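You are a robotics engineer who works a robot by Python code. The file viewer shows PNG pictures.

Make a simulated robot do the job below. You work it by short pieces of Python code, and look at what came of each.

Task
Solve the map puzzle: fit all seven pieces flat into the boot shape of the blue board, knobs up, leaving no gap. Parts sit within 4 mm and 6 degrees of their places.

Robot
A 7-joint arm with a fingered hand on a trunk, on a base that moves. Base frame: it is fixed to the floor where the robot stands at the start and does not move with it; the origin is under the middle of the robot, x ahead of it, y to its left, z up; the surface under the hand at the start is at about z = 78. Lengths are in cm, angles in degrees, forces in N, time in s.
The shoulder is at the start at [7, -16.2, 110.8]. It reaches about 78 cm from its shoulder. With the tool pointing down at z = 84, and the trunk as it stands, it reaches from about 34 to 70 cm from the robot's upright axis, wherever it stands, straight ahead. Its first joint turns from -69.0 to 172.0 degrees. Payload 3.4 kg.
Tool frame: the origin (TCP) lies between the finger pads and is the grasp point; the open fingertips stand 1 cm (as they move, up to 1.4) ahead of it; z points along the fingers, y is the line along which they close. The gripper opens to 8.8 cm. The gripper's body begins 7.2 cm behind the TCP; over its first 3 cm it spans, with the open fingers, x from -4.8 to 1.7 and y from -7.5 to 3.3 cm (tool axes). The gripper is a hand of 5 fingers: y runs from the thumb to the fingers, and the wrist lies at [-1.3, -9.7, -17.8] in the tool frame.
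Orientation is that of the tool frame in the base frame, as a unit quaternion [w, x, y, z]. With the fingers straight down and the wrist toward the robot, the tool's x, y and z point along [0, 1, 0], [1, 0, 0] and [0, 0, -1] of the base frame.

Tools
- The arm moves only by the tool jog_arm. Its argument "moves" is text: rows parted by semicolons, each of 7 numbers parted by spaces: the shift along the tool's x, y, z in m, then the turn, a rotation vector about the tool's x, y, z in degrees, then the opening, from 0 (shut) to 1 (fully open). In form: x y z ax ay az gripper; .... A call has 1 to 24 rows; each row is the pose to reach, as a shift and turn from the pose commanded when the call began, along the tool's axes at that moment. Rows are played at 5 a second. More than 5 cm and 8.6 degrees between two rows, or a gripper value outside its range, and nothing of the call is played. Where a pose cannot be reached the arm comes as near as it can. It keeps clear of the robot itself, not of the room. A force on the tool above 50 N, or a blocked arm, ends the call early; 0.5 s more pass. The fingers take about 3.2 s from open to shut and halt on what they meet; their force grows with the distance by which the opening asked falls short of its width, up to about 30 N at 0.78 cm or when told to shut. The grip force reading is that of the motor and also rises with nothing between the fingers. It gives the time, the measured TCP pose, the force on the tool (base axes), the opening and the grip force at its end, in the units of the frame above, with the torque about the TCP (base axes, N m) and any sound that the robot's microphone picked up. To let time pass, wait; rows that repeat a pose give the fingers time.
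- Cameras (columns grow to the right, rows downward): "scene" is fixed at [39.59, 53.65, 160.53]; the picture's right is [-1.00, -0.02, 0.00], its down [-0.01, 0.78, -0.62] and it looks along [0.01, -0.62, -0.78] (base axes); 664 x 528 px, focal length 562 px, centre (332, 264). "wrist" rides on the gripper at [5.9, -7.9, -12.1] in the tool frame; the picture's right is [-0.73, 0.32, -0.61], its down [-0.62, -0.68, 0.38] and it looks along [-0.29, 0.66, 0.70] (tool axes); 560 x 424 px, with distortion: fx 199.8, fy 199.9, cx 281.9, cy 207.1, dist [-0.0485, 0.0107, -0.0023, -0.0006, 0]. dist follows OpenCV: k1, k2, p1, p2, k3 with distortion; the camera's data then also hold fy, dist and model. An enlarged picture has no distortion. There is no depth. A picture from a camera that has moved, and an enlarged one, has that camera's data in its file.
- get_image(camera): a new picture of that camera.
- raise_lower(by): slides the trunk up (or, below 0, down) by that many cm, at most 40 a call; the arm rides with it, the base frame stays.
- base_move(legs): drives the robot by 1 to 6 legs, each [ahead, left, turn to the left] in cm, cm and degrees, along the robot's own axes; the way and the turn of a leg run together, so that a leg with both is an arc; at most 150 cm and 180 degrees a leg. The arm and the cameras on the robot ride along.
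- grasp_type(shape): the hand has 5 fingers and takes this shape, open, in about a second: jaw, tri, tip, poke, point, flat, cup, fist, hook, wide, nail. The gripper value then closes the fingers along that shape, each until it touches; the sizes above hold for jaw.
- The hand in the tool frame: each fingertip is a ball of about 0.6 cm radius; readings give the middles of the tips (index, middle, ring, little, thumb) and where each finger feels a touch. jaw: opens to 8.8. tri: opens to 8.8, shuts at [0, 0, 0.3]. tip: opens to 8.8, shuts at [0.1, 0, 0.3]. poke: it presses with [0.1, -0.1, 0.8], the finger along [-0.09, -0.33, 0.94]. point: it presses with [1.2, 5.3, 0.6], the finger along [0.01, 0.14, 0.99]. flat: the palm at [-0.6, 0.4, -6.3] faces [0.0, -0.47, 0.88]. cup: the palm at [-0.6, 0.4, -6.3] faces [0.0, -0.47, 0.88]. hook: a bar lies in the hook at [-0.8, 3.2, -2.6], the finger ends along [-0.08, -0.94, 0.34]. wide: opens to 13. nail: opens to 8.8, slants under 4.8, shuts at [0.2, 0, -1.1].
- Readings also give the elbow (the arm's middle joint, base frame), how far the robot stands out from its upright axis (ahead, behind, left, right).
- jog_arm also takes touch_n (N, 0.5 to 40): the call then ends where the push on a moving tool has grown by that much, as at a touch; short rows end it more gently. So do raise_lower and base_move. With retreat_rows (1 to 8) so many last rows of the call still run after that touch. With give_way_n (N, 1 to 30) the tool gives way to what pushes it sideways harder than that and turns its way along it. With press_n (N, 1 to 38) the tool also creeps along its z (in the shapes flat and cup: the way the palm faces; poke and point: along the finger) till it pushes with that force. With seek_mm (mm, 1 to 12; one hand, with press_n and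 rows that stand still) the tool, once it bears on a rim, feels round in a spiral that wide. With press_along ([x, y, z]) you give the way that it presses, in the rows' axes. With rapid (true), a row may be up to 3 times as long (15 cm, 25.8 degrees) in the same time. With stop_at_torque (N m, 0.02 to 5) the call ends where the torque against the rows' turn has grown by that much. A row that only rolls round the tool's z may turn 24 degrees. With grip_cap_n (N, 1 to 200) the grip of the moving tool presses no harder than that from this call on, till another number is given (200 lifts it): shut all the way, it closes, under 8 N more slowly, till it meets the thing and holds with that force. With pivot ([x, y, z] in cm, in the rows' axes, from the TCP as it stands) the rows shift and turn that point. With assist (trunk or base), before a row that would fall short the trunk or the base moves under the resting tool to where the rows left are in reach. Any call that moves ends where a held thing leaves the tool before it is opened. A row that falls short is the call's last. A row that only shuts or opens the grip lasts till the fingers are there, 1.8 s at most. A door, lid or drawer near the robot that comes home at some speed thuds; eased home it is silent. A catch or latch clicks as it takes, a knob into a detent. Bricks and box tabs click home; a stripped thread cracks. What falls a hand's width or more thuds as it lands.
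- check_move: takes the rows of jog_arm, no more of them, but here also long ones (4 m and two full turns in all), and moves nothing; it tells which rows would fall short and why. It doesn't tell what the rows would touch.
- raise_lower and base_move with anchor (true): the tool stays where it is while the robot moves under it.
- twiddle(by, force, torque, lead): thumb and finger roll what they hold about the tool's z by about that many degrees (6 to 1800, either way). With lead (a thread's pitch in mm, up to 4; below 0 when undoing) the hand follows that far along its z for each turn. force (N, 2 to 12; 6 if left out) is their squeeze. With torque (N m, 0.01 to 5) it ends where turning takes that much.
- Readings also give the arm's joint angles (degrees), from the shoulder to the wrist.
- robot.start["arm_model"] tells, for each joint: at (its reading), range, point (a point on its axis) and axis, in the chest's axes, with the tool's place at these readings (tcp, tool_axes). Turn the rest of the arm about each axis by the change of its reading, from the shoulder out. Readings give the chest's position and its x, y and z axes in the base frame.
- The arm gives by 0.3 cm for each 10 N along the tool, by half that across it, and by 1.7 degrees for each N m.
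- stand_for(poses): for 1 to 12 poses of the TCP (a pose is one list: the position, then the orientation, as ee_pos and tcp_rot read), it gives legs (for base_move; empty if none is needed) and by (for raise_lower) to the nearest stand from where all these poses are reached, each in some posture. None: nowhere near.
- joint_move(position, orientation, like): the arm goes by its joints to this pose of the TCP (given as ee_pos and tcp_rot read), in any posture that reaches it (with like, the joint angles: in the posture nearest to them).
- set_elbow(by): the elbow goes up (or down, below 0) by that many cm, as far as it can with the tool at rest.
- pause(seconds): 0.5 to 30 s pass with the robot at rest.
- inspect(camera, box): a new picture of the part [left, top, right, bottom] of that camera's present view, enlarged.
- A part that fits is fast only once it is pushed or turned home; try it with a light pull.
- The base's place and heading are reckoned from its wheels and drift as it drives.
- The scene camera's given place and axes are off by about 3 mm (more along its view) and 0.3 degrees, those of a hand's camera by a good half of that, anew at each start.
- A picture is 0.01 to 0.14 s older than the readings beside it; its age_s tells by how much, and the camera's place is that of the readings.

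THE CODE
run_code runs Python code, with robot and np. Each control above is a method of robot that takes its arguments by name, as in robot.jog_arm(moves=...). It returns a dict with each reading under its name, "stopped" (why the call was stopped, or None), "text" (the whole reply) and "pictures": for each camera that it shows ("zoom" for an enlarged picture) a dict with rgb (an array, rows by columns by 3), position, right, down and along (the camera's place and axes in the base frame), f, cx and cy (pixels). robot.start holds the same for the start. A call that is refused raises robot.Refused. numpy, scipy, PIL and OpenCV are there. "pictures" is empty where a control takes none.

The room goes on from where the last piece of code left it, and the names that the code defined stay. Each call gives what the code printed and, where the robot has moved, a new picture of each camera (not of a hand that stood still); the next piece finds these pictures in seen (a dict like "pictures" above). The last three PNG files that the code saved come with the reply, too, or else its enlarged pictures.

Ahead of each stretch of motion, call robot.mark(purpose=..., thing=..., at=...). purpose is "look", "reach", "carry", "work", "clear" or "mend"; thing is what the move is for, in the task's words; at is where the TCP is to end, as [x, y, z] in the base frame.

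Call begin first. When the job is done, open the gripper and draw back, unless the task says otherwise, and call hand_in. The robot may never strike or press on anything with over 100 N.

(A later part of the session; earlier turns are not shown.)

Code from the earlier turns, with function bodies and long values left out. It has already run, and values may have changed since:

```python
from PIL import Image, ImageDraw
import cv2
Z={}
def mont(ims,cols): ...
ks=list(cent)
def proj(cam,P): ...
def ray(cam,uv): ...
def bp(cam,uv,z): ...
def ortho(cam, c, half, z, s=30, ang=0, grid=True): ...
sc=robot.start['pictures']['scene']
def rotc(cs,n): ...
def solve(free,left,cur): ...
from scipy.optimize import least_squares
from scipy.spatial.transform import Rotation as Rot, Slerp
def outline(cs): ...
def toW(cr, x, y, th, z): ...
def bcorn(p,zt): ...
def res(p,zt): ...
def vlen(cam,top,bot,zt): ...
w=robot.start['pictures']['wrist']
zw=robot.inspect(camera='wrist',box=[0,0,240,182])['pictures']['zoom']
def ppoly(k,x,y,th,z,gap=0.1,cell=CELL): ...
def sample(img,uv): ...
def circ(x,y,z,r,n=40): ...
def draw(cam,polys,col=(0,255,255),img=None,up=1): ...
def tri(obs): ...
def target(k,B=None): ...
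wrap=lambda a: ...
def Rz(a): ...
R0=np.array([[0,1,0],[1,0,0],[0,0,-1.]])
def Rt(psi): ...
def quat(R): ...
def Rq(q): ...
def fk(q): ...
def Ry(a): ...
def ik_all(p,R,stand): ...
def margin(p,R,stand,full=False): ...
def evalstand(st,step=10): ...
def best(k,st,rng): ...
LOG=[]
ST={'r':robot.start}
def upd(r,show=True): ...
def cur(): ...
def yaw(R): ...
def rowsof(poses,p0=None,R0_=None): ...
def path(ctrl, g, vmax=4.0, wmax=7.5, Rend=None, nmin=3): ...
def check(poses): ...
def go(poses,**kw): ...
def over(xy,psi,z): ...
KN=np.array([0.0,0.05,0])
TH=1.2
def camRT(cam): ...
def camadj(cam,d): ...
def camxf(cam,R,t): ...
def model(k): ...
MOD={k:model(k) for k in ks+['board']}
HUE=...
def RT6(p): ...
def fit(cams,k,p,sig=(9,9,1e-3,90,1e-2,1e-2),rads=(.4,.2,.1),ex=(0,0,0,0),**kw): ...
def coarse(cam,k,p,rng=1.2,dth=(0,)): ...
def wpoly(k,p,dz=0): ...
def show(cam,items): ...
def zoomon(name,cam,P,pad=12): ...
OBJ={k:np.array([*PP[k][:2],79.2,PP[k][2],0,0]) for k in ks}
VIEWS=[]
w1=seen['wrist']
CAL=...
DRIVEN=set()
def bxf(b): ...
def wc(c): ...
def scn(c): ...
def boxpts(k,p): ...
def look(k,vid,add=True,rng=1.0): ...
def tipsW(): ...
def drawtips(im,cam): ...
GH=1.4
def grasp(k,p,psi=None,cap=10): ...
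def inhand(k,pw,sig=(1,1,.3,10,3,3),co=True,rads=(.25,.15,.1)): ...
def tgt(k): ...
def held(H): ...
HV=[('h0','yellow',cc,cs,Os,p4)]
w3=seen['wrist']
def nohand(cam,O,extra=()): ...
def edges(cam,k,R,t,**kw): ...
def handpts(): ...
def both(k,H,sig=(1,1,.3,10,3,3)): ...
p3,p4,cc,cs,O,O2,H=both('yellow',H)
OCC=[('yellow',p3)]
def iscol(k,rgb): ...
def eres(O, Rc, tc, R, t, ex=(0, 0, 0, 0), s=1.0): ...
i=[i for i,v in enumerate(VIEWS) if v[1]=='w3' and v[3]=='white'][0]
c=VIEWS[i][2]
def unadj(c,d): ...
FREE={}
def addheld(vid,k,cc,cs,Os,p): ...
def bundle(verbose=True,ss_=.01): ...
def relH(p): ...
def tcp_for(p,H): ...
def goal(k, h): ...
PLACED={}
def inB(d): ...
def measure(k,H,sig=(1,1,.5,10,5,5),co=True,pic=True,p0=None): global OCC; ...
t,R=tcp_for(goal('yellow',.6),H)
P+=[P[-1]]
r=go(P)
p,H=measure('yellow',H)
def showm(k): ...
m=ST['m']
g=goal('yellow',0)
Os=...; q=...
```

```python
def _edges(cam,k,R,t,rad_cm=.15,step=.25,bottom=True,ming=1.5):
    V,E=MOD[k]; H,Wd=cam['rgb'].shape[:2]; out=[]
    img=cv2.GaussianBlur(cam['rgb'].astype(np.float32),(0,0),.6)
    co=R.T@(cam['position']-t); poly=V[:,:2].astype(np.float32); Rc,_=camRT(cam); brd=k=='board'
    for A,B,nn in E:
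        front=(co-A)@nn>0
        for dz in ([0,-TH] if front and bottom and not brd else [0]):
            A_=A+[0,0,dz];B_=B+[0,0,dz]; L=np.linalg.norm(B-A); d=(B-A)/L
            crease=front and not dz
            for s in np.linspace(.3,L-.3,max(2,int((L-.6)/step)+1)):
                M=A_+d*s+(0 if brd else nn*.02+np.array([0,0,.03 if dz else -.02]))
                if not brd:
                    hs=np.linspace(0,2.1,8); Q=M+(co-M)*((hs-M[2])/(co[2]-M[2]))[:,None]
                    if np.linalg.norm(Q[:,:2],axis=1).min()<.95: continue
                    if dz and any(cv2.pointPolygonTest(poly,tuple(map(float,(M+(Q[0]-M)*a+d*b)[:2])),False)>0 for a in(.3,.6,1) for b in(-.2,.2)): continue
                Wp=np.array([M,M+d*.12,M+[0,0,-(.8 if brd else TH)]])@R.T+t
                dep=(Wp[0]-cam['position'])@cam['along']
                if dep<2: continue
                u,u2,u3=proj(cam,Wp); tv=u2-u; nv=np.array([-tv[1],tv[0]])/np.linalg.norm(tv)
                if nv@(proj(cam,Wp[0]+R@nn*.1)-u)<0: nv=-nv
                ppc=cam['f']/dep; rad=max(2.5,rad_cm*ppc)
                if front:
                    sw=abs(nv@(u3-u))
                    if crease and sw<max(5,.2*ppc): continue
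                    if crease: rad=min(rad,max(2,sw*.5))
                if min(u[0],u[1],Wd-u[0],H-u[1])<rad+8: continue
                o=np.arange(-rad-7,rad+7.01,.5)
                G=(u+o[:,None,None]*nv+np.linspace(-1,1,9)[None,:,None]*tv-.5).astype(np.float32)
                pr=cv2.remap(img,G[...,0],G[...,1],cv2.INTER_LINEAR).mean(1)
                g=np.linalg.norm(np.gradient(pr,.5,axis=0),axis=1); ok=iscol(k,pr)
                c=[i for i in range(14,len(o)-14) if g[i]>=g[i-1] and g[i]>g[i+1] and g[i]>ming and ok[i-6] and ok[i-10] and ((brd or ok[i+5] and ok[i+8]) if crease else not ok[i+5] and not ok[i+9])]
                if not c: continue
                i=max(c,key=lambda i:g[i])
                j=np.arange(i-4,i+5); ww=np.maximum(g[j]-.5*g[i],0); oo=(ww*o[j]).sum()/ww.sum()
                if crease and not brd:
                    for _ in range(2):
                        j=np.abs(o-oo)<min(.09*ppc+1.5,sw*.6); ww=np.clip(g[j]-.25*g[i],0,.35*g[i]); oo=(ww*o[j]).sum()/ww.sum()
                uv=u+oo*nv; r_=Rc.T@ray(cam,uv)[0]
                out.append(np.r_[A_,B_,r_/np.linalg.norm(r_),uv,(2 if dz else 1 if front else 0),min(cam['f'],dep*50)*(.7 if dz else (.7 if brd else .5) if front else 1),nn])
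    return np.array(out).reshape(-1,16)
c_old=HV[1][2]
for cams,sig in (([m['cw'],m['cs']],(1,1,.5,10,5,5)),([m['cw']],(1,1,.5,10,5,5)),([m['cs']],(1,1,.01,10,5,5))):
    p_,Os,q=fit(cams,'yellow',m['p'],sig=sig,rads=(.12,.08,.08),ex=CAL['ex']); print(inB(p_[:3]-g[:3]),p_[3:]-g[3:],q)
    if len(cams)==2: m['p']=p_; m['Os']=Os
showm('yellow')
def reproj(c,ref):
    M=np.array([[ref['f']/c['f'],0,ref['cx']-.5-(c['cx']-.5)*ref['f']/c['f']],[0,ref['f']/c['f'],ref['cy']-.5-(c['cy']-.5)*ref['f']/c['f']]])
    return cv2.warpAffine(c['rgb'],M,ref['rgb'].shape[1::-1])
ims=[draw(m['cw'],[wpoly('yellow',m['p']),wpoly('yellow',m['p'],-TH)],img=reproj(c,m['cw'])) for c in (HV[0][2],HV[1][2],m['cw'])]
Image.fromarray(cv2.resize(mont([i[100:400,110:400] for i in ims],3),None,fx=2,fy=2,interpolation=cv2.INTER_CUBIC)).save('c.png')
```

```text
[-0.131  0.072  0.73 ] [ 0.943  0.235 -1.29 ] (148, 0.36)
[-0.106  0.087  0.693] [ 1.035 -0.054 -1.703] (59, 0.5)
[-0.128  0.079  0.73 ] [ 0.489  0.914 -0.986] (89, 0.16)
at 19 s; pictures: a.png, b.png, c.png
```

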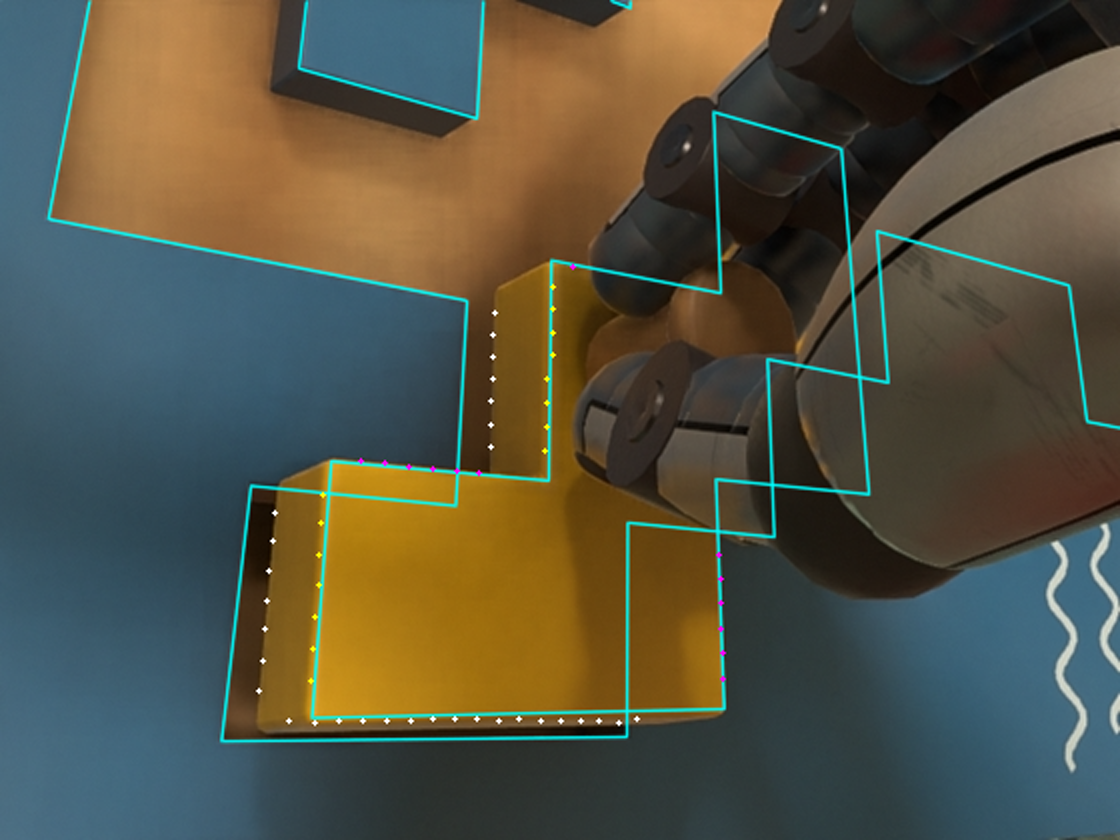

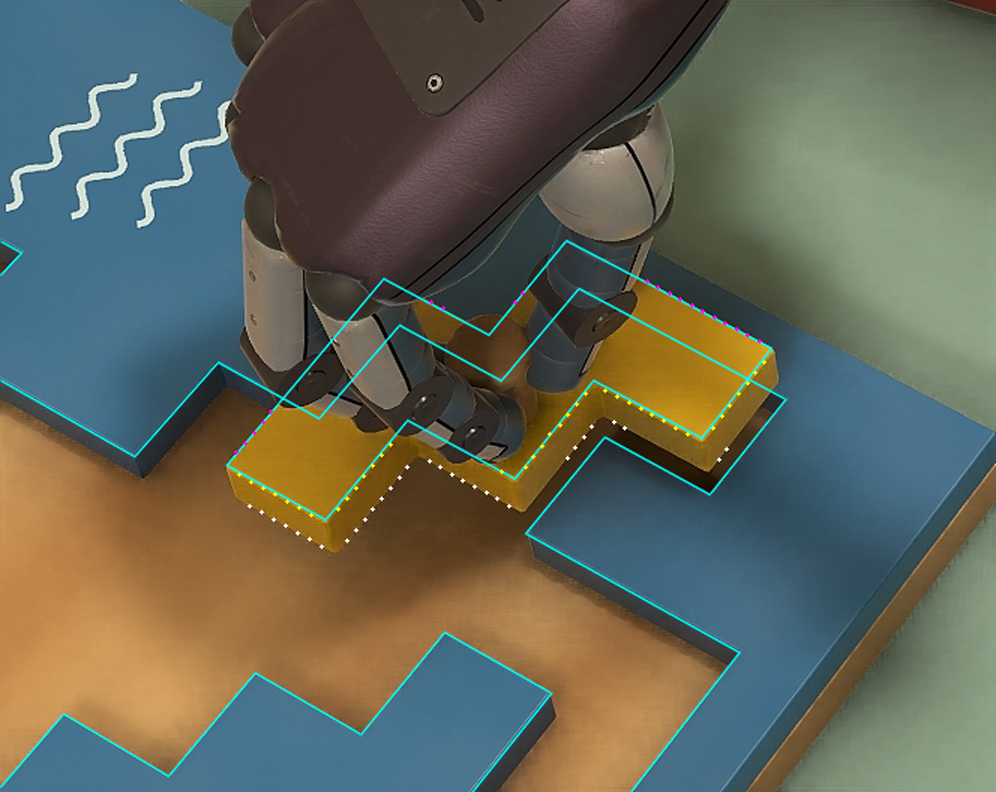

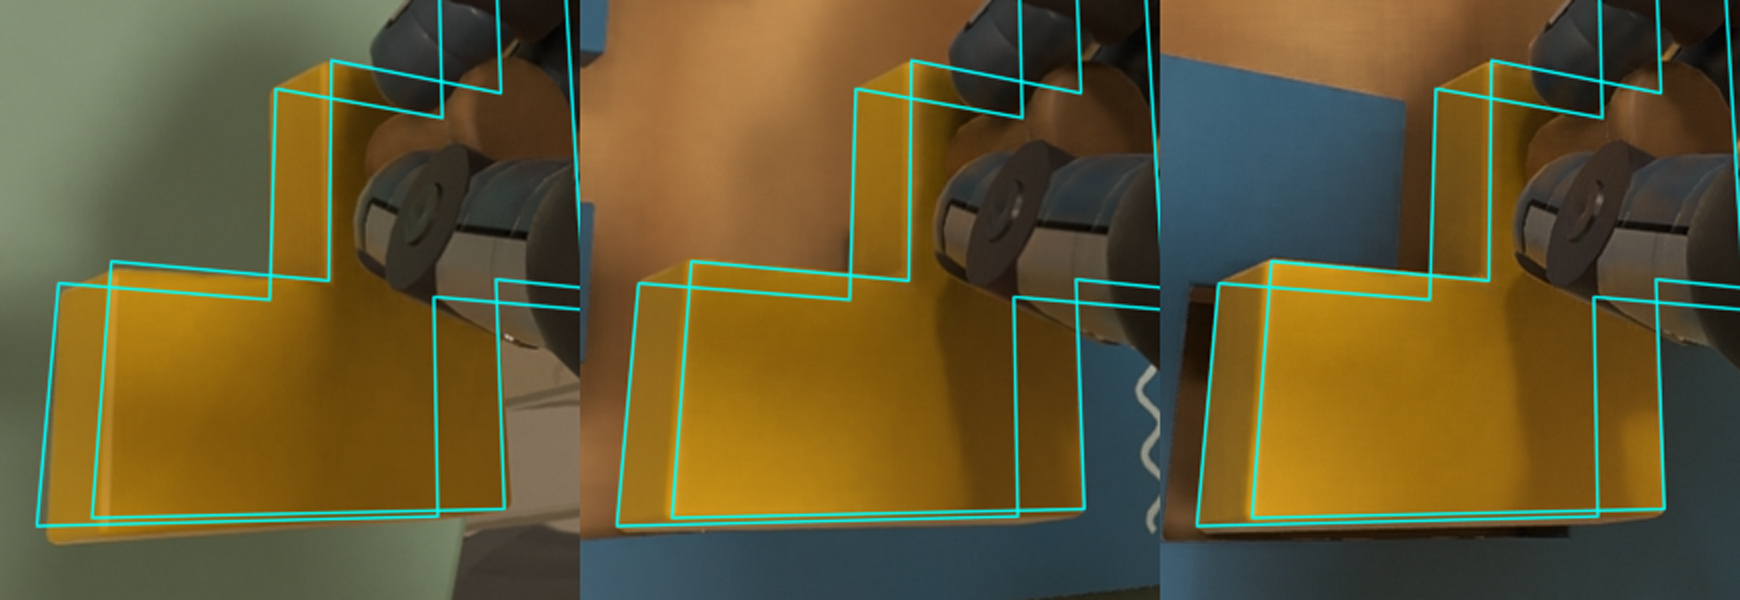

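```python
_e2=_edges
def _edges(cam,k,R,t,**kw):
    O=_e2(cam,k,R,t,**kw)
    if not len(O): return O
    co=R.T@(cam['position']-t); v=co-O[:,:3]; v/=np.linalg.norm(v,axis=1)[:,None]
    return O[~((O[:,11]>0)&((v*O[:,13:16]).sum(1)<.16))]
p_,Os,q=fit([m['cw'],m['cs']],'yellow',m['p'],sig=(1,1,.5,10,5,5),rads=(.12,.08,.08),ex=CAL['ex']); print(inB(p_[:3]-g[:3]),p_[3:]-g[3:],q); m['p']=p_
def insert_rows(k,hs,off=(0,0,0)):
    m=ST['m']; X=m['X']; t,R=cur(); tb=X[0]@t+X[1]; Rb=X[0]@R
    Rp,tp=RT6(m['p']); H=(Rb.T@Rp,Rb.T@(tp-tb)); m['H']=H; P=[]
    for h in hs:
        g=goal(k,h); g[:3]+=Rz(OBJ['board'][3])@[off[0],off[1],0]; g[3]+=off[2]
        a,b=tcp_for(g,H); P.append((X[0].T@(a-X[1]),X[0].T@b,0.0))
    return P
r=go(insert_rows('yellow',[.4,.15,-.1,-.35,-.6,-.8]),touch_n=4); print(r.get('touch'))
p,H=measure('yellow',ST['m']['H'],pic=False); showm('yellow')
```

```text
[-0.107  0.059  0.683] [ 0.606  0.963 -1.279] (131, 0.22)
t 20.4 stop stopped in row 6: the force on the tool changed by as much as was asked; the commanded pose now lies on the row's line, as far along as the tool got pos [57.65  4.77 82.72] ypr [32.14 -1.4  -2.76] F [-0.1  0.1  0.1] w 0.49 gf 9.4
  q [  55.5   47.7 -118.7  106.8   -7.5  -53.   103. ] elbow [ 52.49 -19.77 118.31] chest [ 15.57   5.73 132.21]
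[[0.41, 0.25, 0.24], [-0.47, 0.5, 0.3], None, None, [-0.13, -0.59, 0.23]]
board w [-0.14   0.116  0.049  0.023 -0.074  0.056] (188, 0.17) s [-0.014  0.002  0.011] (361, 0.14)
yellow err in board axes [ 0.043 -0.045 -0.128] yaw -0.24 tilt -0.81 1.12 (142, 0.26) [43, 99]
  rel [0.158 0.118 1.488] [27.775 -0.917  4.145]
at 20 s; pictures: scene, wrist, a.png, b.png
```

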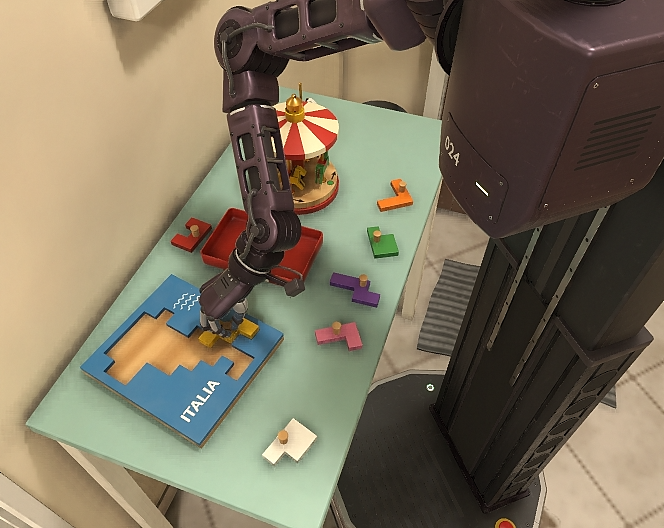

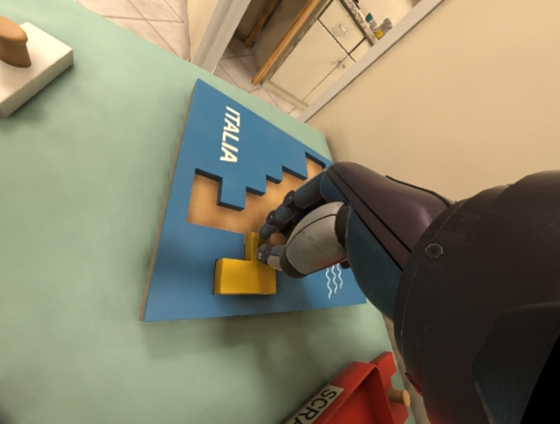

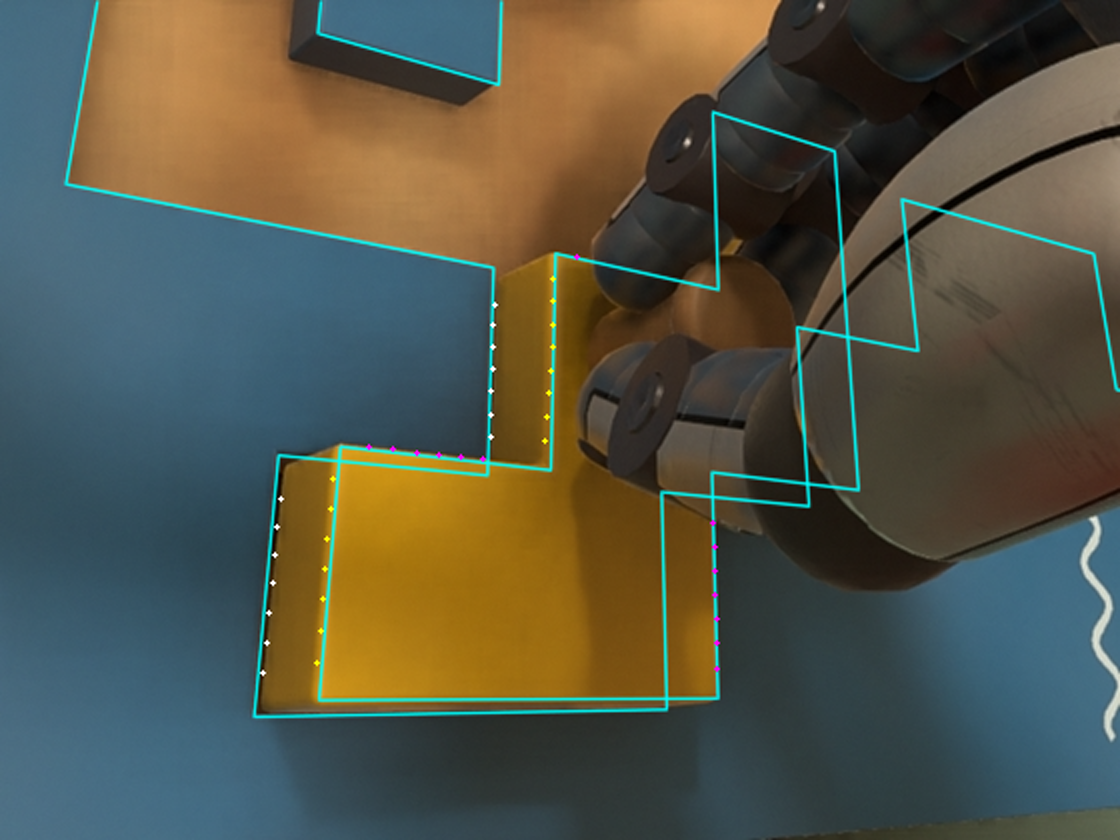

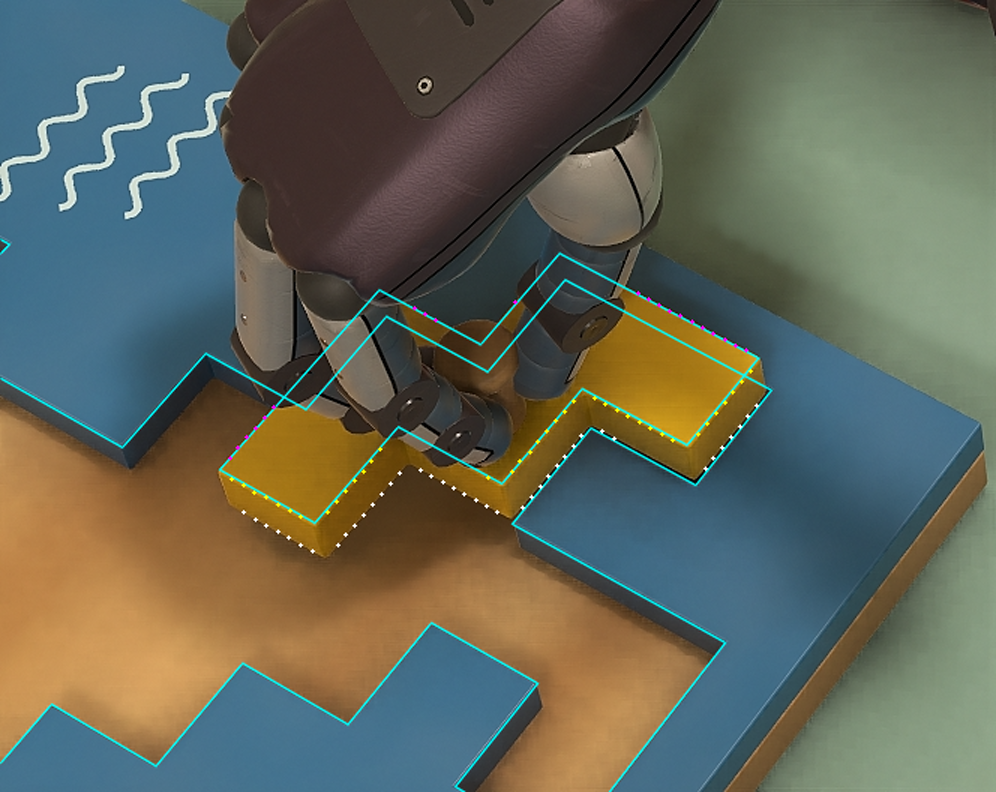

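```python
_e3=edges
def edges(cam,k,R,t,**kw):
    O=_e3(cam,k,R,t,**kw)
    if k=='board' or not len(O): return O
    B=OBJ['board']
    if np.linalg.norm(t[:2]-tgt(k)[:2])>3: return O
    keep=np.ones(len(O),bool); poly=wpoly('board',B)[:,:2].astype(np.float32)
    if t[2]-TH<B[2]+.15:
        Q=bp(cam,O[:,9:11],B[2])
        keep&=np.array([o[11]!=2 or cv2.pointPolygonTest(poly,(float(q[0]),float(q[1])),True)>.25 for o,q in zip(O,Q)])
    for kk,pp in PLACED.items():
        if kk!=k and t[2]-TH<pp[2]+.15:
            Q=bp(cam,O[:,9:11],pp[2]); poly=wpoly(kk,pp)[:,:2].astype(np.float32)
            keep&=np.array([o[11]!=2 or cv2.pointPolygonTest(poly,(float(q[0]),float(q[1])),True)<-.25 for o,q in zip(O,Q)])
    return O[keep]
m=ST['m']
for cams,sig in (([m['cw'],m['cs']],(1,1,.5,10,5,5)),([m['cw']],(1,1,.01,10,5,5)),([m['cs']],(1,1,.01,10,5,5))):
    p_,Os,q=fit(cams,'yellow',m['p'],sig=sig,rads=(.12,.08,.08),ex=CAL['ex']); print(inB(p_[:3]-g[:3]),p_[3:]-g[3:],q)
    if len(cams)==2: m['p']=p_; m['Os']=Os
def corners(k):
    return (wpoly(k,ST['m']['p'],-TH)-wpoly(k,goal(k,0),-TH))@Rz(OBJ['board'][3])
print(np.c_[(wpoly('yellow',g)-g[:3])@Rz(OBJ['board'][3])[:,:2],corners('yellow')].round(2))
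```

```text
[ 0.05  -0.046 -0.13 ] [-0.266 -0.837  1.214] (111, 0.22)
[ 0.062 -0.052 -0.13 ] [-0.499 -1.1    0.88 ] (29, 0.27)
[ 0.054 -0.044 -0.13 ] [-0.198 -0.673  1.074] (82, 0.19)
[[ 1.29  3.51  0.04 -0.03 -0.11]
 [ 3.51  3.51  0.04 -0.04 -0.15]
 [ 3.51 -1.11  0.02 -0.04 -0.22]
 [ 1.11 -1.11  0.02 -0.03 -0.17]
 [ 1.11 -3.51  0.01 -0.03 -0.2 ]
 [-3.51 -3.51  0.01 -0.01 -0.11]
 [-3.51 -1.29  0.02 -0.01 -0.07]
 [-1.11 -1.29  0.02 -0.02 -0.13]
 [-1.11  1.11  0.03 -0.02 -0.09]
 [ 1.29  1.11  0.03 -0.03 -0.14]]
at 20 s; pictures: none, as the robot has not moved
```

```python
def shift_rows(ds,dyaw=0,g=0.0):
    t,R=cur(); return [(t+Rz(OBJ['board'][3])@np.array(d,float),Rz(dyaw)@R,g) for d in ds]
r=go(shift_rows([(-.02,.025,-.15),(-.02,.025,-.35),(-.02,.025,-.55),(-.02,.025,-.7),(-.02,.025,-.8)]),touch_n=6); print(r.get('touch'))
p,H=measure('yellow',ST['m']['H'],pic=False); showm('yellow')
```

```text
t 21.7 stop None pos [57.74  4.76 81.98] ypr [32.14 -1.55 -2.81] F [ 1.  -0.7  2.7] w 0.56 gf 7.6
  q [  54.3   46.9 -118.3  105.    -8.3  -52.4  103.6] elbow [ 52.32 -19.66 117.94] chest [ 15.57   5.72 132.22]
[[0.38, 0.29, 0.36], [-0.51, 0.69, 0.33], None, None, [-0.12, -0.66, 0.18]]
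board w [-0.061  0.097 -0.002 -0.127 -0.062  0.125] (182, 0.15) s [-0.014  0.002  0.007] (360, 0.09)
yellow err in board axes [ 0.009 -0.018 -0.843] yaw 0.01 tilt 0.14 -0.42 (104, 0.22) [30, 74]
  rel [0.252 0.123 1.523] [27.922  0.074  2.724]
at 22 s; pictures: scene, wrist, a.png, b.png
```

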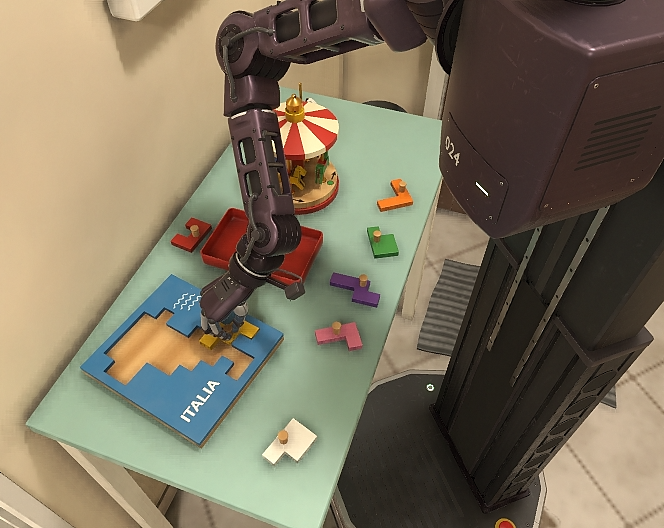

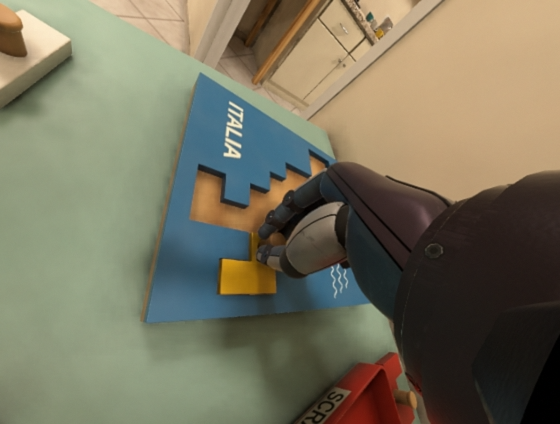

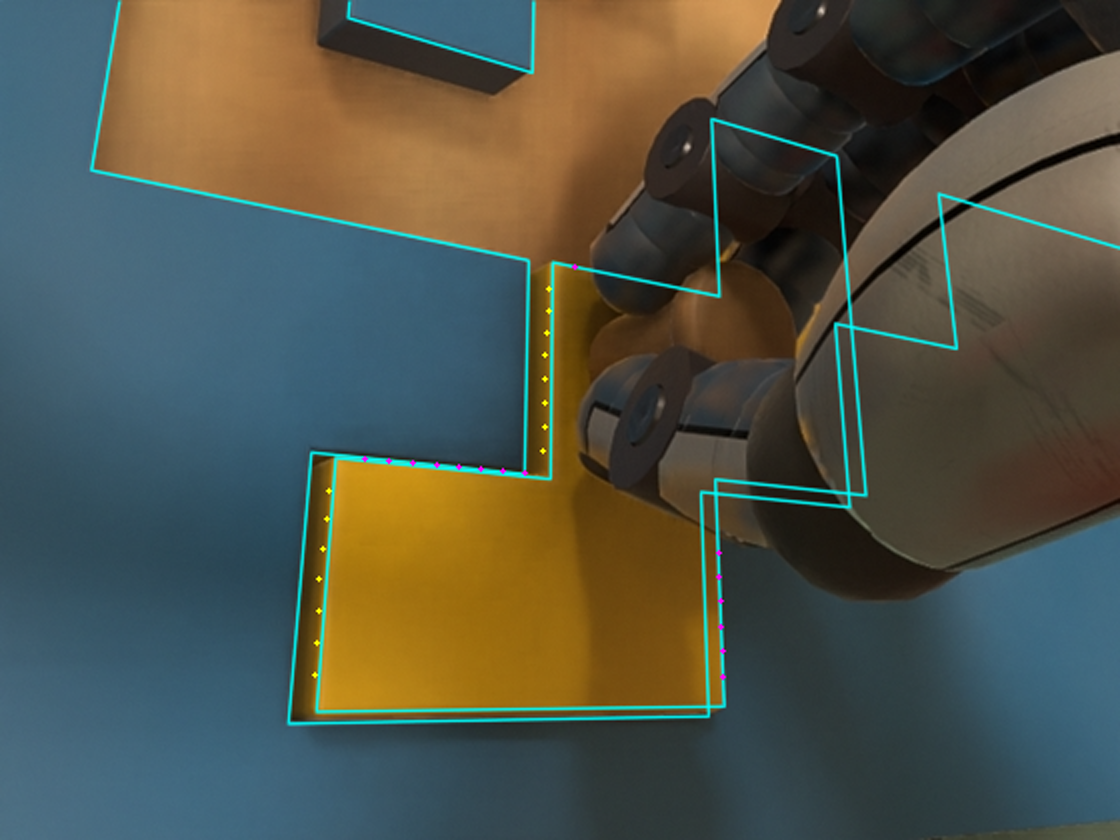

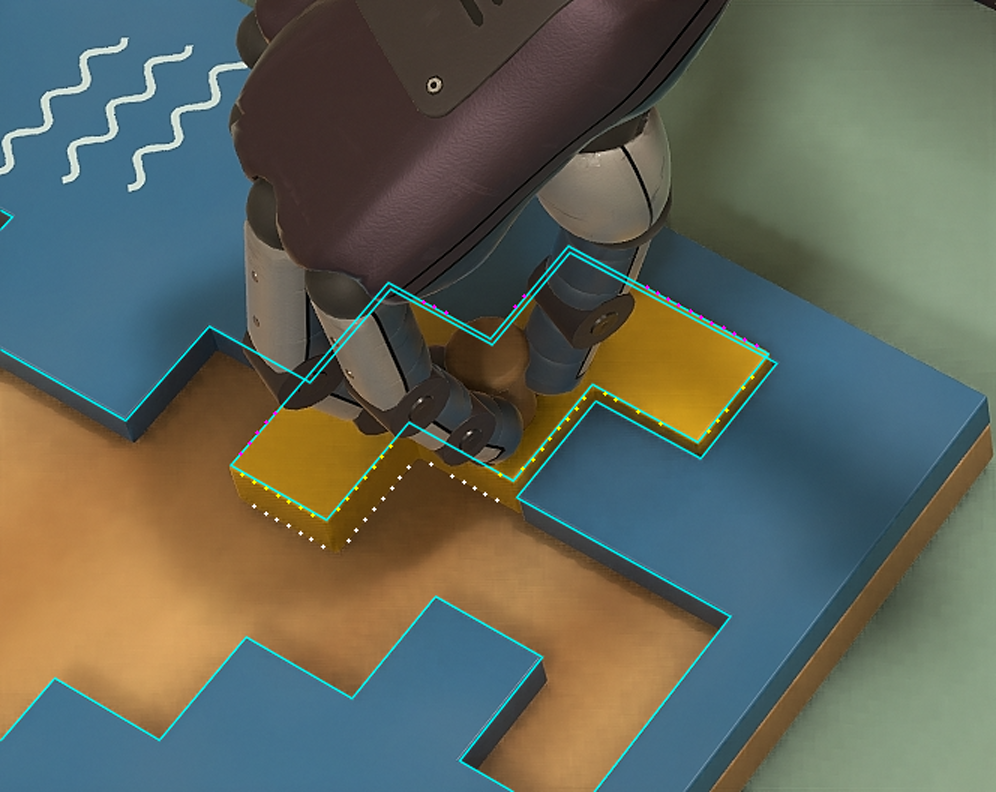

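```python
PLACED['yellow']=p.copy()
kr=OBJ['red']
for z_ in (80.5,81,81.5,82):
    out=[]
    for c,uv in ((scn(Z['red']),[(394,895-528),(556,652-528)]),(camxf(wc(zw),*bxf(CAL['base'])),[(413,298),(493,408)])):
        a,b=bp(c,uv,z_); d=(b-a)/np.linalg.norm(b-a); v=kr[:3]-a; out+=[abs(d[0]*v[1]-d[1]*v[0]),np.degrees(np.arctan2(d[1],d[0]))]
    print(z_,np.array(out))
def leave(ctrl,g0=.26,g1=.36,**kw):
    t,R=cur()
    P=path([(t[0],t[1],t[2]+3.5,yaw(R))]+ctrl,lambda u:g0 if u<.4 else g1,**kw)
    return P
t,R=cur()
P=leave([(t[0],t[1],89,28),over(kr,-22,89),over(kr,-22,84.3)])
check(P); print(np.array([p[0] for p in P]).round(1).tolist())
```

```text
80.5 [   3.649 -108.879    3.906 -109.431]
81 [   3.936 -108.879    4.246 -109.431]
81.5 [   4.223 -108.879    4.585 -109.431]
82 [   4.511 -108.879    4.924 -109.431]
11 rows: every row is in reach
fingertips at the last pose, as now bent (base frame): [[68.3, -17.8, 83.7], [68.1, -19.3, 83.7], [66.4, -20.2, 89.5], [66.0, -21.0, 89.9], [66.5, -17.9, 83.8]]
[[57.7, 4.8, 83.3], [57.7, 4.8, 85.8], [58.4, 3.2, 88.3], [59.7, 0.1, 88.8], [61.1, -3.2, 88.9], [62.5, -6.5, 89.0], [63.9, -9.9, 88.9], [65.4, -13.2, 88.5], [66.8, -16.6, 87.3], [67.5, -18.2, 85.6], [67.6, -18.5, 84.3]]
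at 22 s; pictures: scene, wrist
```

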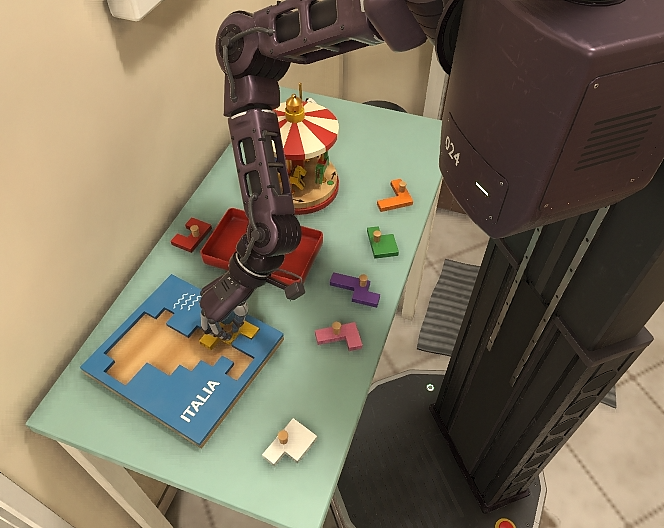

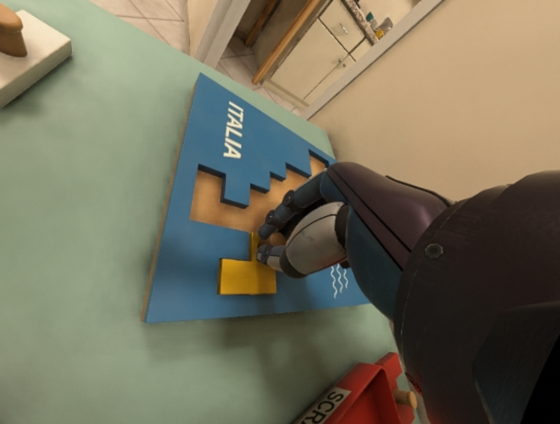

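```python
def mount(r):
    Rc,tc=camRT(r['pictures']['wrist']); R=Rq(r['tcp_rot']); return R.T@Rc,R.T@(tc-np.array(r['ee_pos']))
ms=[mount(robot.start),mount(ST['r'])]; print([x[1] for x in ms],Rot.from_matrix(ms[0][0].T@ms[1][0]).as_rotvec(degrees=True))
MR=Rot.from_matrix([x[0] for x in ms]).mean().as_matrix(); MT=np.array([5.9,-7.87,-12.07])
def tcp_of(craw):
    Rc,tc=camRT(craw); R=Rc@MR.T; return tc-R@MT,R
_zo=zoomon
def zoomon(name,cam,P,pad=12):
    c=_zo(name,cam,P,pad)
    if name=='wrist':
        if ST.get('for') is not ST['r']: ST['for']=ST['r']; ST['cam']={a:c[a] for a in('position','right','down','along')}; ST['tcp']=tcp_of(c)
        c=dict(c,**ST['cam'])
    return c
def cur():
    r=ST['r']
    if ST.get('for') is r: return ST['tcp'][0].copy(),ST['tcp'][1].copy()
    return np.array(r['ee_pos'],float),Rq(r['tcp_rot'])
p,H=measure('yellow',H,pic=False)
kc=H[1]+H[0]@[0,0,1.1]; print('knob centre by camera',kc,cur()[0],ST['r']['ee_pos'],tcp_of(ST['r']['pictures']['wrist'])[0])
def addview(vid,k):
    m=ST['m']; cw,cw2,Ob=m['raw']; DRIVEN.add(vid); raw=unadj(cw,CAL['wrist'])
    VIEWS.append(('wrist',vid,raw,'board',np.concatenate(Ob)[::2]))
    FREE[k+':'+vid]=m['p'].copy(); VIEWS.append(('wrist',vid,raw,k+':'+vid,m['Os'][0])); VIEWS.append(('scene','s',sc,k+':'+vid,m['Os'][1]))
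addview('w4','yellow')
KN=np.array([kc[0]+.2,kc[1]-.03,0]); print(KN)
def release(k,g=.26,up=3.0):
    t,R=cur(); robot.mark(purpose='clear',thing=k+' piece',at=[float(t[0]),float(t[1]),float(t[2]+up)])
    return go([(t,R,g),(t+[0,0,up*.4],R,g),(t+[0,0,up],R,g)])
r=release('yellow')
def reach(k): robot.mark(purpose='reach',thing=k+' piece',at=[float(OBJ[k][0]),float(OBJ[k][1]),float(OBJ[k][2]+GH)])
reach('red')
P=path([over(kr+[-1,2,0,0,0,0],-18,88),over(kr,-22,84.3)],.34)
r=go(P)
OCC=[]
p,cc,O=look('red','w5'); DRIVEN.add('w5')
Image.fromarray(drawtips(show(cc,[('red',p,O)]),cc)).resize((1120,840)).save('a.png')
```

```text
Traceback (most recent call last):
  File "code29", line 4, in <module>
    ms=[mount(robot.start),mount(ST['r'])]; print([x[1] for x in ms],Rot.from_matrix(ms[0][0].T@ms[1][0]).as_rotvec(degrees=True))
                           ~~~~~^^^^^^^^^
  File "code29", line 3, in mount
    Rc,tc=camRT(r['pictures']['wrist']); R=Rq(r['tcp_rot']); return R.T@Rc,R.T@(tc-np.array(r['ee_pos']))
                ~~~~~~~~~~~~~^^^^^^^^^
KeyError: 'wrist'
at 22 s; pictures: none, as the robot has not moved
```

```python
def mount(r,c):
    Rc,tc=camRT(c); R=Rq(r['tcp_rot']); return R.T@Rc,R.T@(tc-np.array(r['ee_pos']))
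ms=[mount(robot.start,w),mount(ST['r'],seen['wrist']),mount(LOG[1],w1),mount(LOG[6],w3)]; print([x[1] for x in ms],[Rot.from_matrix(ms[0][0].T@x[0]).as_rotvec(degrees=True) for x in ms])
MR=Rot.from_matrix([x[0] for x in ms]).mean().as_matrix(); MT=np.array([5.9,-7.87,-12.07])
def tcp_of(craw):
    Rc,tc=camRT(craw); R=Rc@MR.T; return tc-R@MT,R
_zo=zoomon
def zoomon(name,cam,P,pad=12):
    c=_zo(name,cam,P,pad)
    if name=='wrist':
        if ST.get('for') is not ST['r']: ST['for']=ST['r']; ST['cam']={a:c[a] for a in('position','right','down','along')}; ST['tcp']=tcp_of(c)
        c=dict(c,**ST['cam'])
    return c
def cur():
    r=ST['r']
    if ST.get('for') is r: return ST['tcp'][0].copy(),ST['tcp'][1].copy()
    return np.array(r['ee_pos'],float),Rq(r['tcp_rot'])
p,H=measure('yellow',H,pic=False)
kc=H[1]+H[0]@[0,0,1.1]; print('knob centre by camera',kc,cur()[0],ST['r']['ee_pos'],tcp_of(seen['wrist'])[0])
def addview(vid,k):
    m=ST['m']; cw,cw2,Ob=m['raw']; DRIVEN.add(vid); raw=unadj(cw,CAL['wrist'])
    VIEWS.append(('wrist',vid,raw,'board',np.concatenate(Ob)[::2]))
    FREE[k+':'+vid]=m['p'].copy(); VIEWS.append(('wrist',vid,raw,k+':'+vid,m['Os'][0])); VIEWS.append(('scene','s',sc,k+':'+vid,m['Os'][1]))
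addview('w4','yellow')
KN=np.clip(np.array([kc[0]+.2,kc[1]-.03,0]),-.25,.25); print(KN)
def release(k,g=.26,up=3.0):
    t,R=cur(); robot.mark(purpose='clear',thing=k+' piece',at=[float(t[0]),float(t[1]),float(t[2]+up)])
    return go([(t,R,g),(t+[0,0,up*.4],R,g),(t+[0,0,up],R,g)])
r=release('yellow')
def reach(k): robot.mark(purpose='reach',thing=k+' piece',at=[float(OBJ[k][0]),float(OBJ[k][1]),float(OBJ[k][2]+GH)])
reach('red')
P=path([over(kr+[-1,2,0,0,0,0],-18,88),over(kr,-22,84.3)],.34)
r=go(P)
OCC=[]
def wnow(): return wc(robot.get_image(camera='wrist')['pictures']['wrist'])
def look(k,vid,add=True,rng=.6):
    c=zoomon('wrist',wnow(),boxpts(k,OBJ[k]),pad=18); cc=wc(c)
    p,Os,q=fit([cc],k,OBJ[k],sig=(9,9,.08,.5,.15,.15),rads=(.35,.2,.1,.08),ex=CAL['exb' if k=='board' else 'ex']); print(vid,k,p,p-OBJ[k],q)
    if add: VIEWS.append(('wrist',vid,c,k,Os[0])); DRIVEN.add(vid)
    return p,cc,Os[0]
p,cc,O=look('red','w5')
Image.fromarray(drawtips(show(cc,[('red',p,O)]),cc)).resize((1120,840)).save('a.png')
```

```text
[array([  5.92,  -7.81, -12.02]), array([  6.058,  -7.788, -11.956]), array([  5.897,  -7.877, -12.091]), array([  5.935,  -7.789, -12.05 ])] [array([0., 0., 0.]), array([0.02 , 0.124, 0.179]), array([0.122, 0.165, 0.101]), array([0.039, 0.142, 0.002])]
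board w [-0.058  0.099 -0.002 -0.125 -0.072  0.13 ] (178, 0.11) s [-0.014  0.002  0.009] (365, 0.11)
yellow err in board axes [ 0.01  -0.018 -0.845] yaw 0.01 tilt 0.19 -0.50 (106, 0.24) [30, 76]
  rel [0.095 0.049 1.414] [28.03   0.161  2.602]
knob centre by camera [0.052 0.075 0.315] [57.728  4.93  81.859] [57.74, 4.76, 81.98] [57.728  4.93  81.859]
[0.25  0.045 0.   ]
t 23.5 stop None pos [57.76  4.91 85.  ] ypr [32.14 -1.6  -2.65] F [ 0.1 -0.7 -0.2] w 2.29 gf 0.1
  q [  57.5   50.  -117.8  111.6   -5.   -55.   100. ] elbow [ 52.1  -20.73 119.24] chest [ 15.58   5.71 132.21]
t 26.0 stop None pos [ 67.53 -18.68  84.  ] ypr [-22.02   0.29  -0.22] F [-0.1 -0.5 -0.1] w 2.86 gf 0.1
  q [  54.5   67.7 -110.9   92.8   12.6  -48.2  123.1] elbow [ 48.35 -28.13 122.88] chest [ 15.69   5.6  132.21]
w5 red [ 67.609 -18.467  79.05  -24.978   0.025  -0.022] [-0.006  0.002 -0.006 -0.118  0.025 -0.022] (65, 0.18)
at 26 s; pictures: scene, wrist, a.png
```

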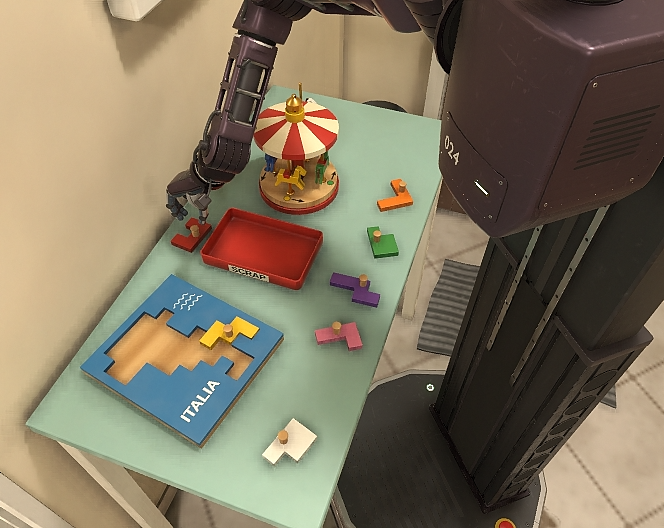

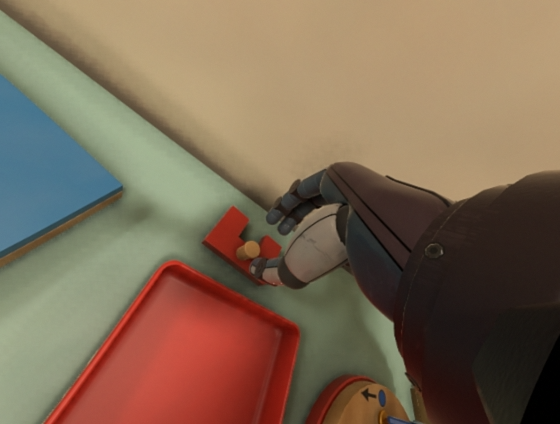

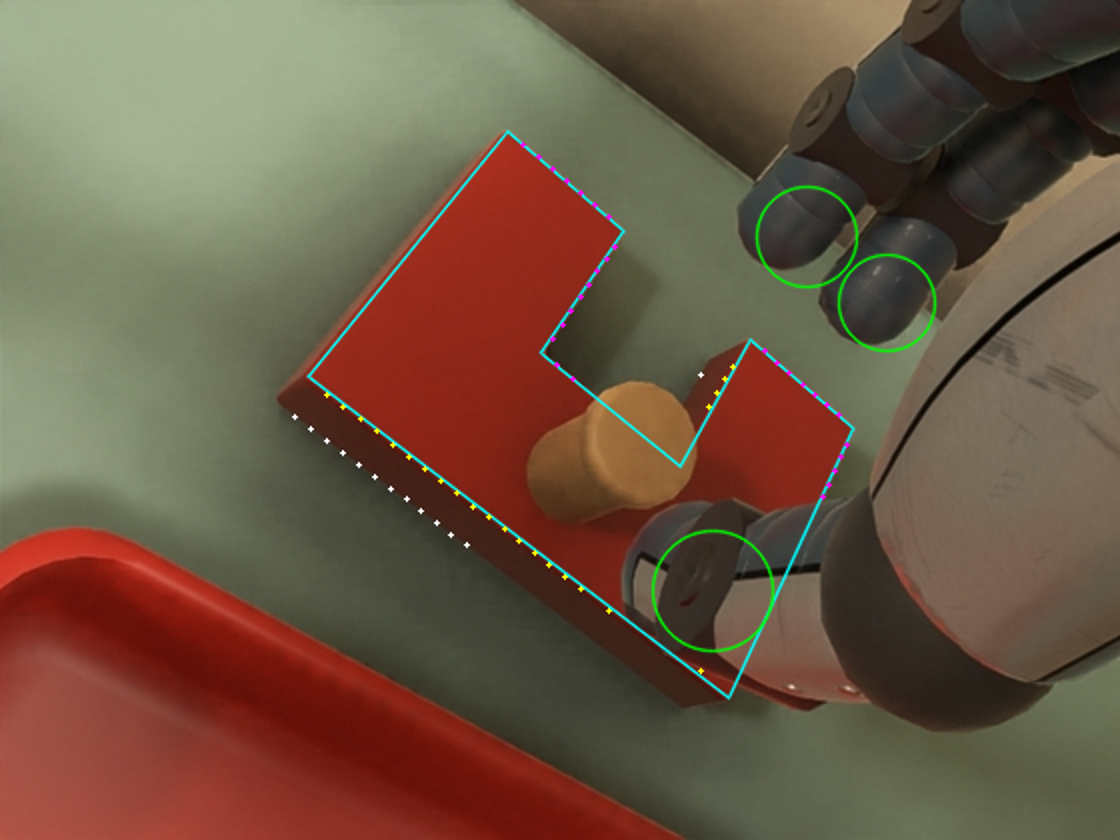

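```python
GH=1.42
r=grasp('red',p)
def inhand(k,pw,sig=(1,1,.1,10,2,2),rads=(.3,.2,.12,.08)):
    cc=wc(zoomon('wrist',wnow(),boxpts(k,pw),pad=14))
    p,Os,q=fit([cc],k,pw,sig=sig,rads=rads,ex=CAL['ex']); H=relH(p)
    print('inhand',k,p,q,'rel',H[1],Rot.from_matrix(R0@H[0]).as_euler('ZYX',degrees=True))
    Image.fromarray(show(cc,[(k,p,Os[0])])).resize((1120,840)).save('a.png')
    return p,H
p3,H=inhand('red',p)
def carry_path(k,H,via,h=1.2,up=4.0,zin=4.0,**kw):
    t0,Rc=cur(); t,R=tcp_for(goal(k,h),H); y0=yaw(Rc); y1=y0+wrap(yaw(R)-y0)
    P=path([(*t0[:2],t0[2]+up,y0)]+[(x,y,z,y0+(y1-y0)*f) for x,y,z,f in via]+[(*t[:2],t[2]+zin,y1),(*t,y1)],0.0,Rend=R,**kw)
    return P
def markcarry(k): t=tgt(k); robot.mark(purpose='carry',thing=k+' piece',at=[float(t[0]),float(t[1]),81.9])
def lst(P): print([[*np.round(p[0],1).tolist(),round(float(yaw(p[1])))] for p in P])
P=carry_path('red',H,[(66,-16,90,.12),(57,5,90,.9)],vmax=3.2,up=6,zin=5); check(P); lst(P)
```

```text
t 28.7 stop None pos [ 67.48 -18.88  80.53] ypr [-22.18  -0.13   0.19] F [-0.8  0.   0.1] w 0.57 gf 7.5
  q [  49.2   62.6 -109.6   84.4    8.9  -44.8  127.7] elbow [ 48.51 -26.77 120.41] chest [ 15.69   5.6  132.21]
[ 0.74  1.05  0.4  -0.71  0.6   0.29  0.02 -0.96  0.24]
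{'mean force': [0.0, -0.03, 0.04], 'touch': [[0.63, 0.73, 0.37], [-0.37, 0.47, 0.35], None, None, [0.13, -0.53, 0.22]], "joints allow a turn about the tool's z of": [110.0, -50.0]}
inhand red [ 67.896 -18.458  79.024 -22.86    0.839   0.028] (54, 0.11) rel [0.408 0.259 1.438] [-0.872  0.94  -0.002]
17 rows: every row is in reach
fingertips at the last pose, as now bent (base frame): [[57.1, 9.0, 83.8], [58.2, 7.9, 83.9], [58.8, 6.1, 89.1], [59.6, 5.7, 89.6], [56.9, 7.0, 83.9]]
[[67.5, -18.7, 81.5, -22], [67.4, -18.6, 83.5, -22], [67.2, -18.2, 86.5, -20], [66.4, -16.7, 88.8, -15], [65.4, -14.4, 89.4, -7], [64.4, -12.2, 89.7, 0], [63.4, -9.9, 89.9, 7], [62.4, -7.6, 90.0, 14], [61.4, -5.3, 90.0, 21], [60.4, -3.0, 90.0, 28], [59.5, -0.7, 90.0, 35], [58.6, 1.6, 89.9, 42], [57.7, 3.9, 89.8, 49], [57.1, 6.3, 89.5, 57], [57.2, 7.5, 87.0, 60], [57.2, 7.7, 85.0, 61], [57.2, 7.7, 84.0, 61]]
at 29 s; pictures: scene, wrist, a.png
```

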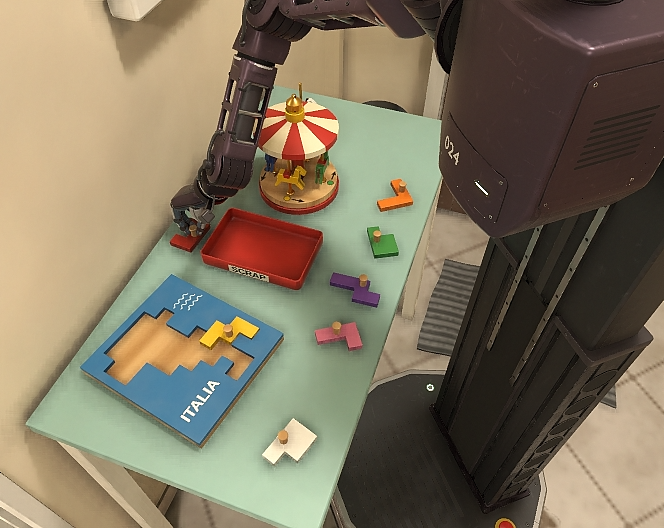

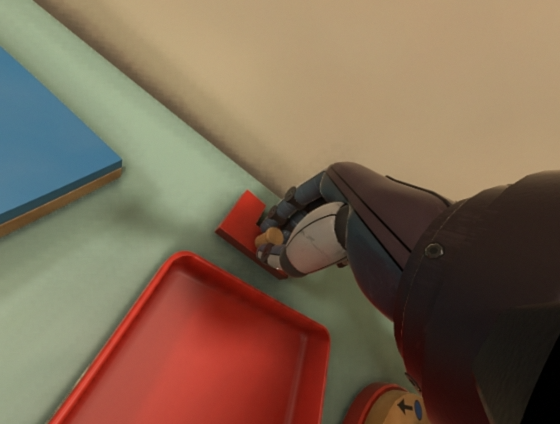

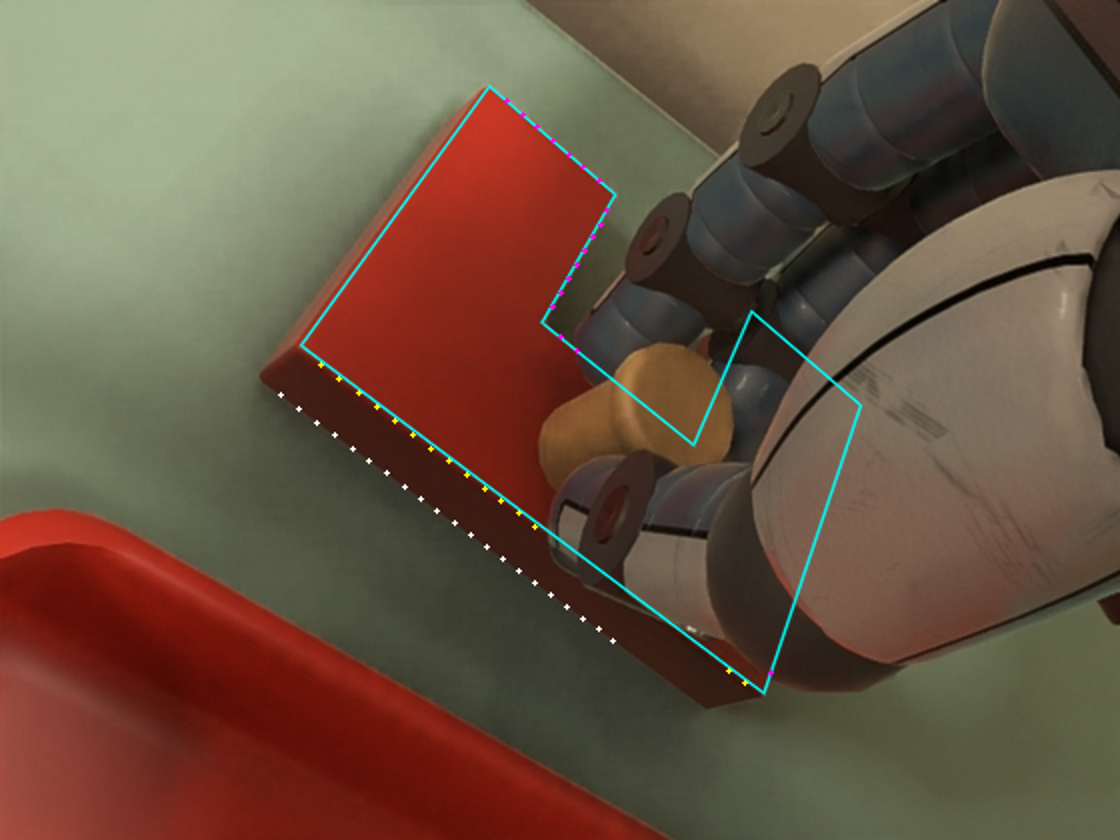

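```python
KN=np.array([.22,.17,0])
markcarry('red')
r=go(P); print(np.array(r['fingertips'])[[0,1,4]].ravel(),r.get('touch'))
p,H=measure('red',H,pic=False); showm('red')
```

```text
t 32.8 stop None pos [57.27  7.73 84.12] ypr [60.56 -1.11  0.29] F [ 0.  -0.1  0. ] w 0.42 gf 10.6
  q [  60.3   49.7 -118.3  103.5   -2.   -26.1   78.2] elbow [ 53.11 -20.41 120.07] chest [ 15.65   5.71 132.24]
[ 0.74  1.05  0.4  -0.71  0.6   0.29  0.02 -0.96  0.24] [[0.59, 0.71, 0.21], [-0.4, 0.43, 0.28], None, None, [0.05, -0.58, 0.16]]
board w [-0.113  0.021  0.044 -0.033 -0.08   0.019] (170, 0.1) s [-0.015  0.002  0.005] (308, 0.11)
red err in board axes [0.138 0.02  1.3  ] yaw 4.02 tilt 2.35 0.96 (173, 0.23) [63, 110]
  rel [0.435 0.201 1.46 ] [3.42  3.489 0.59 ]
at 33 s; pictures: scene, wrist, a.png, b.png
```

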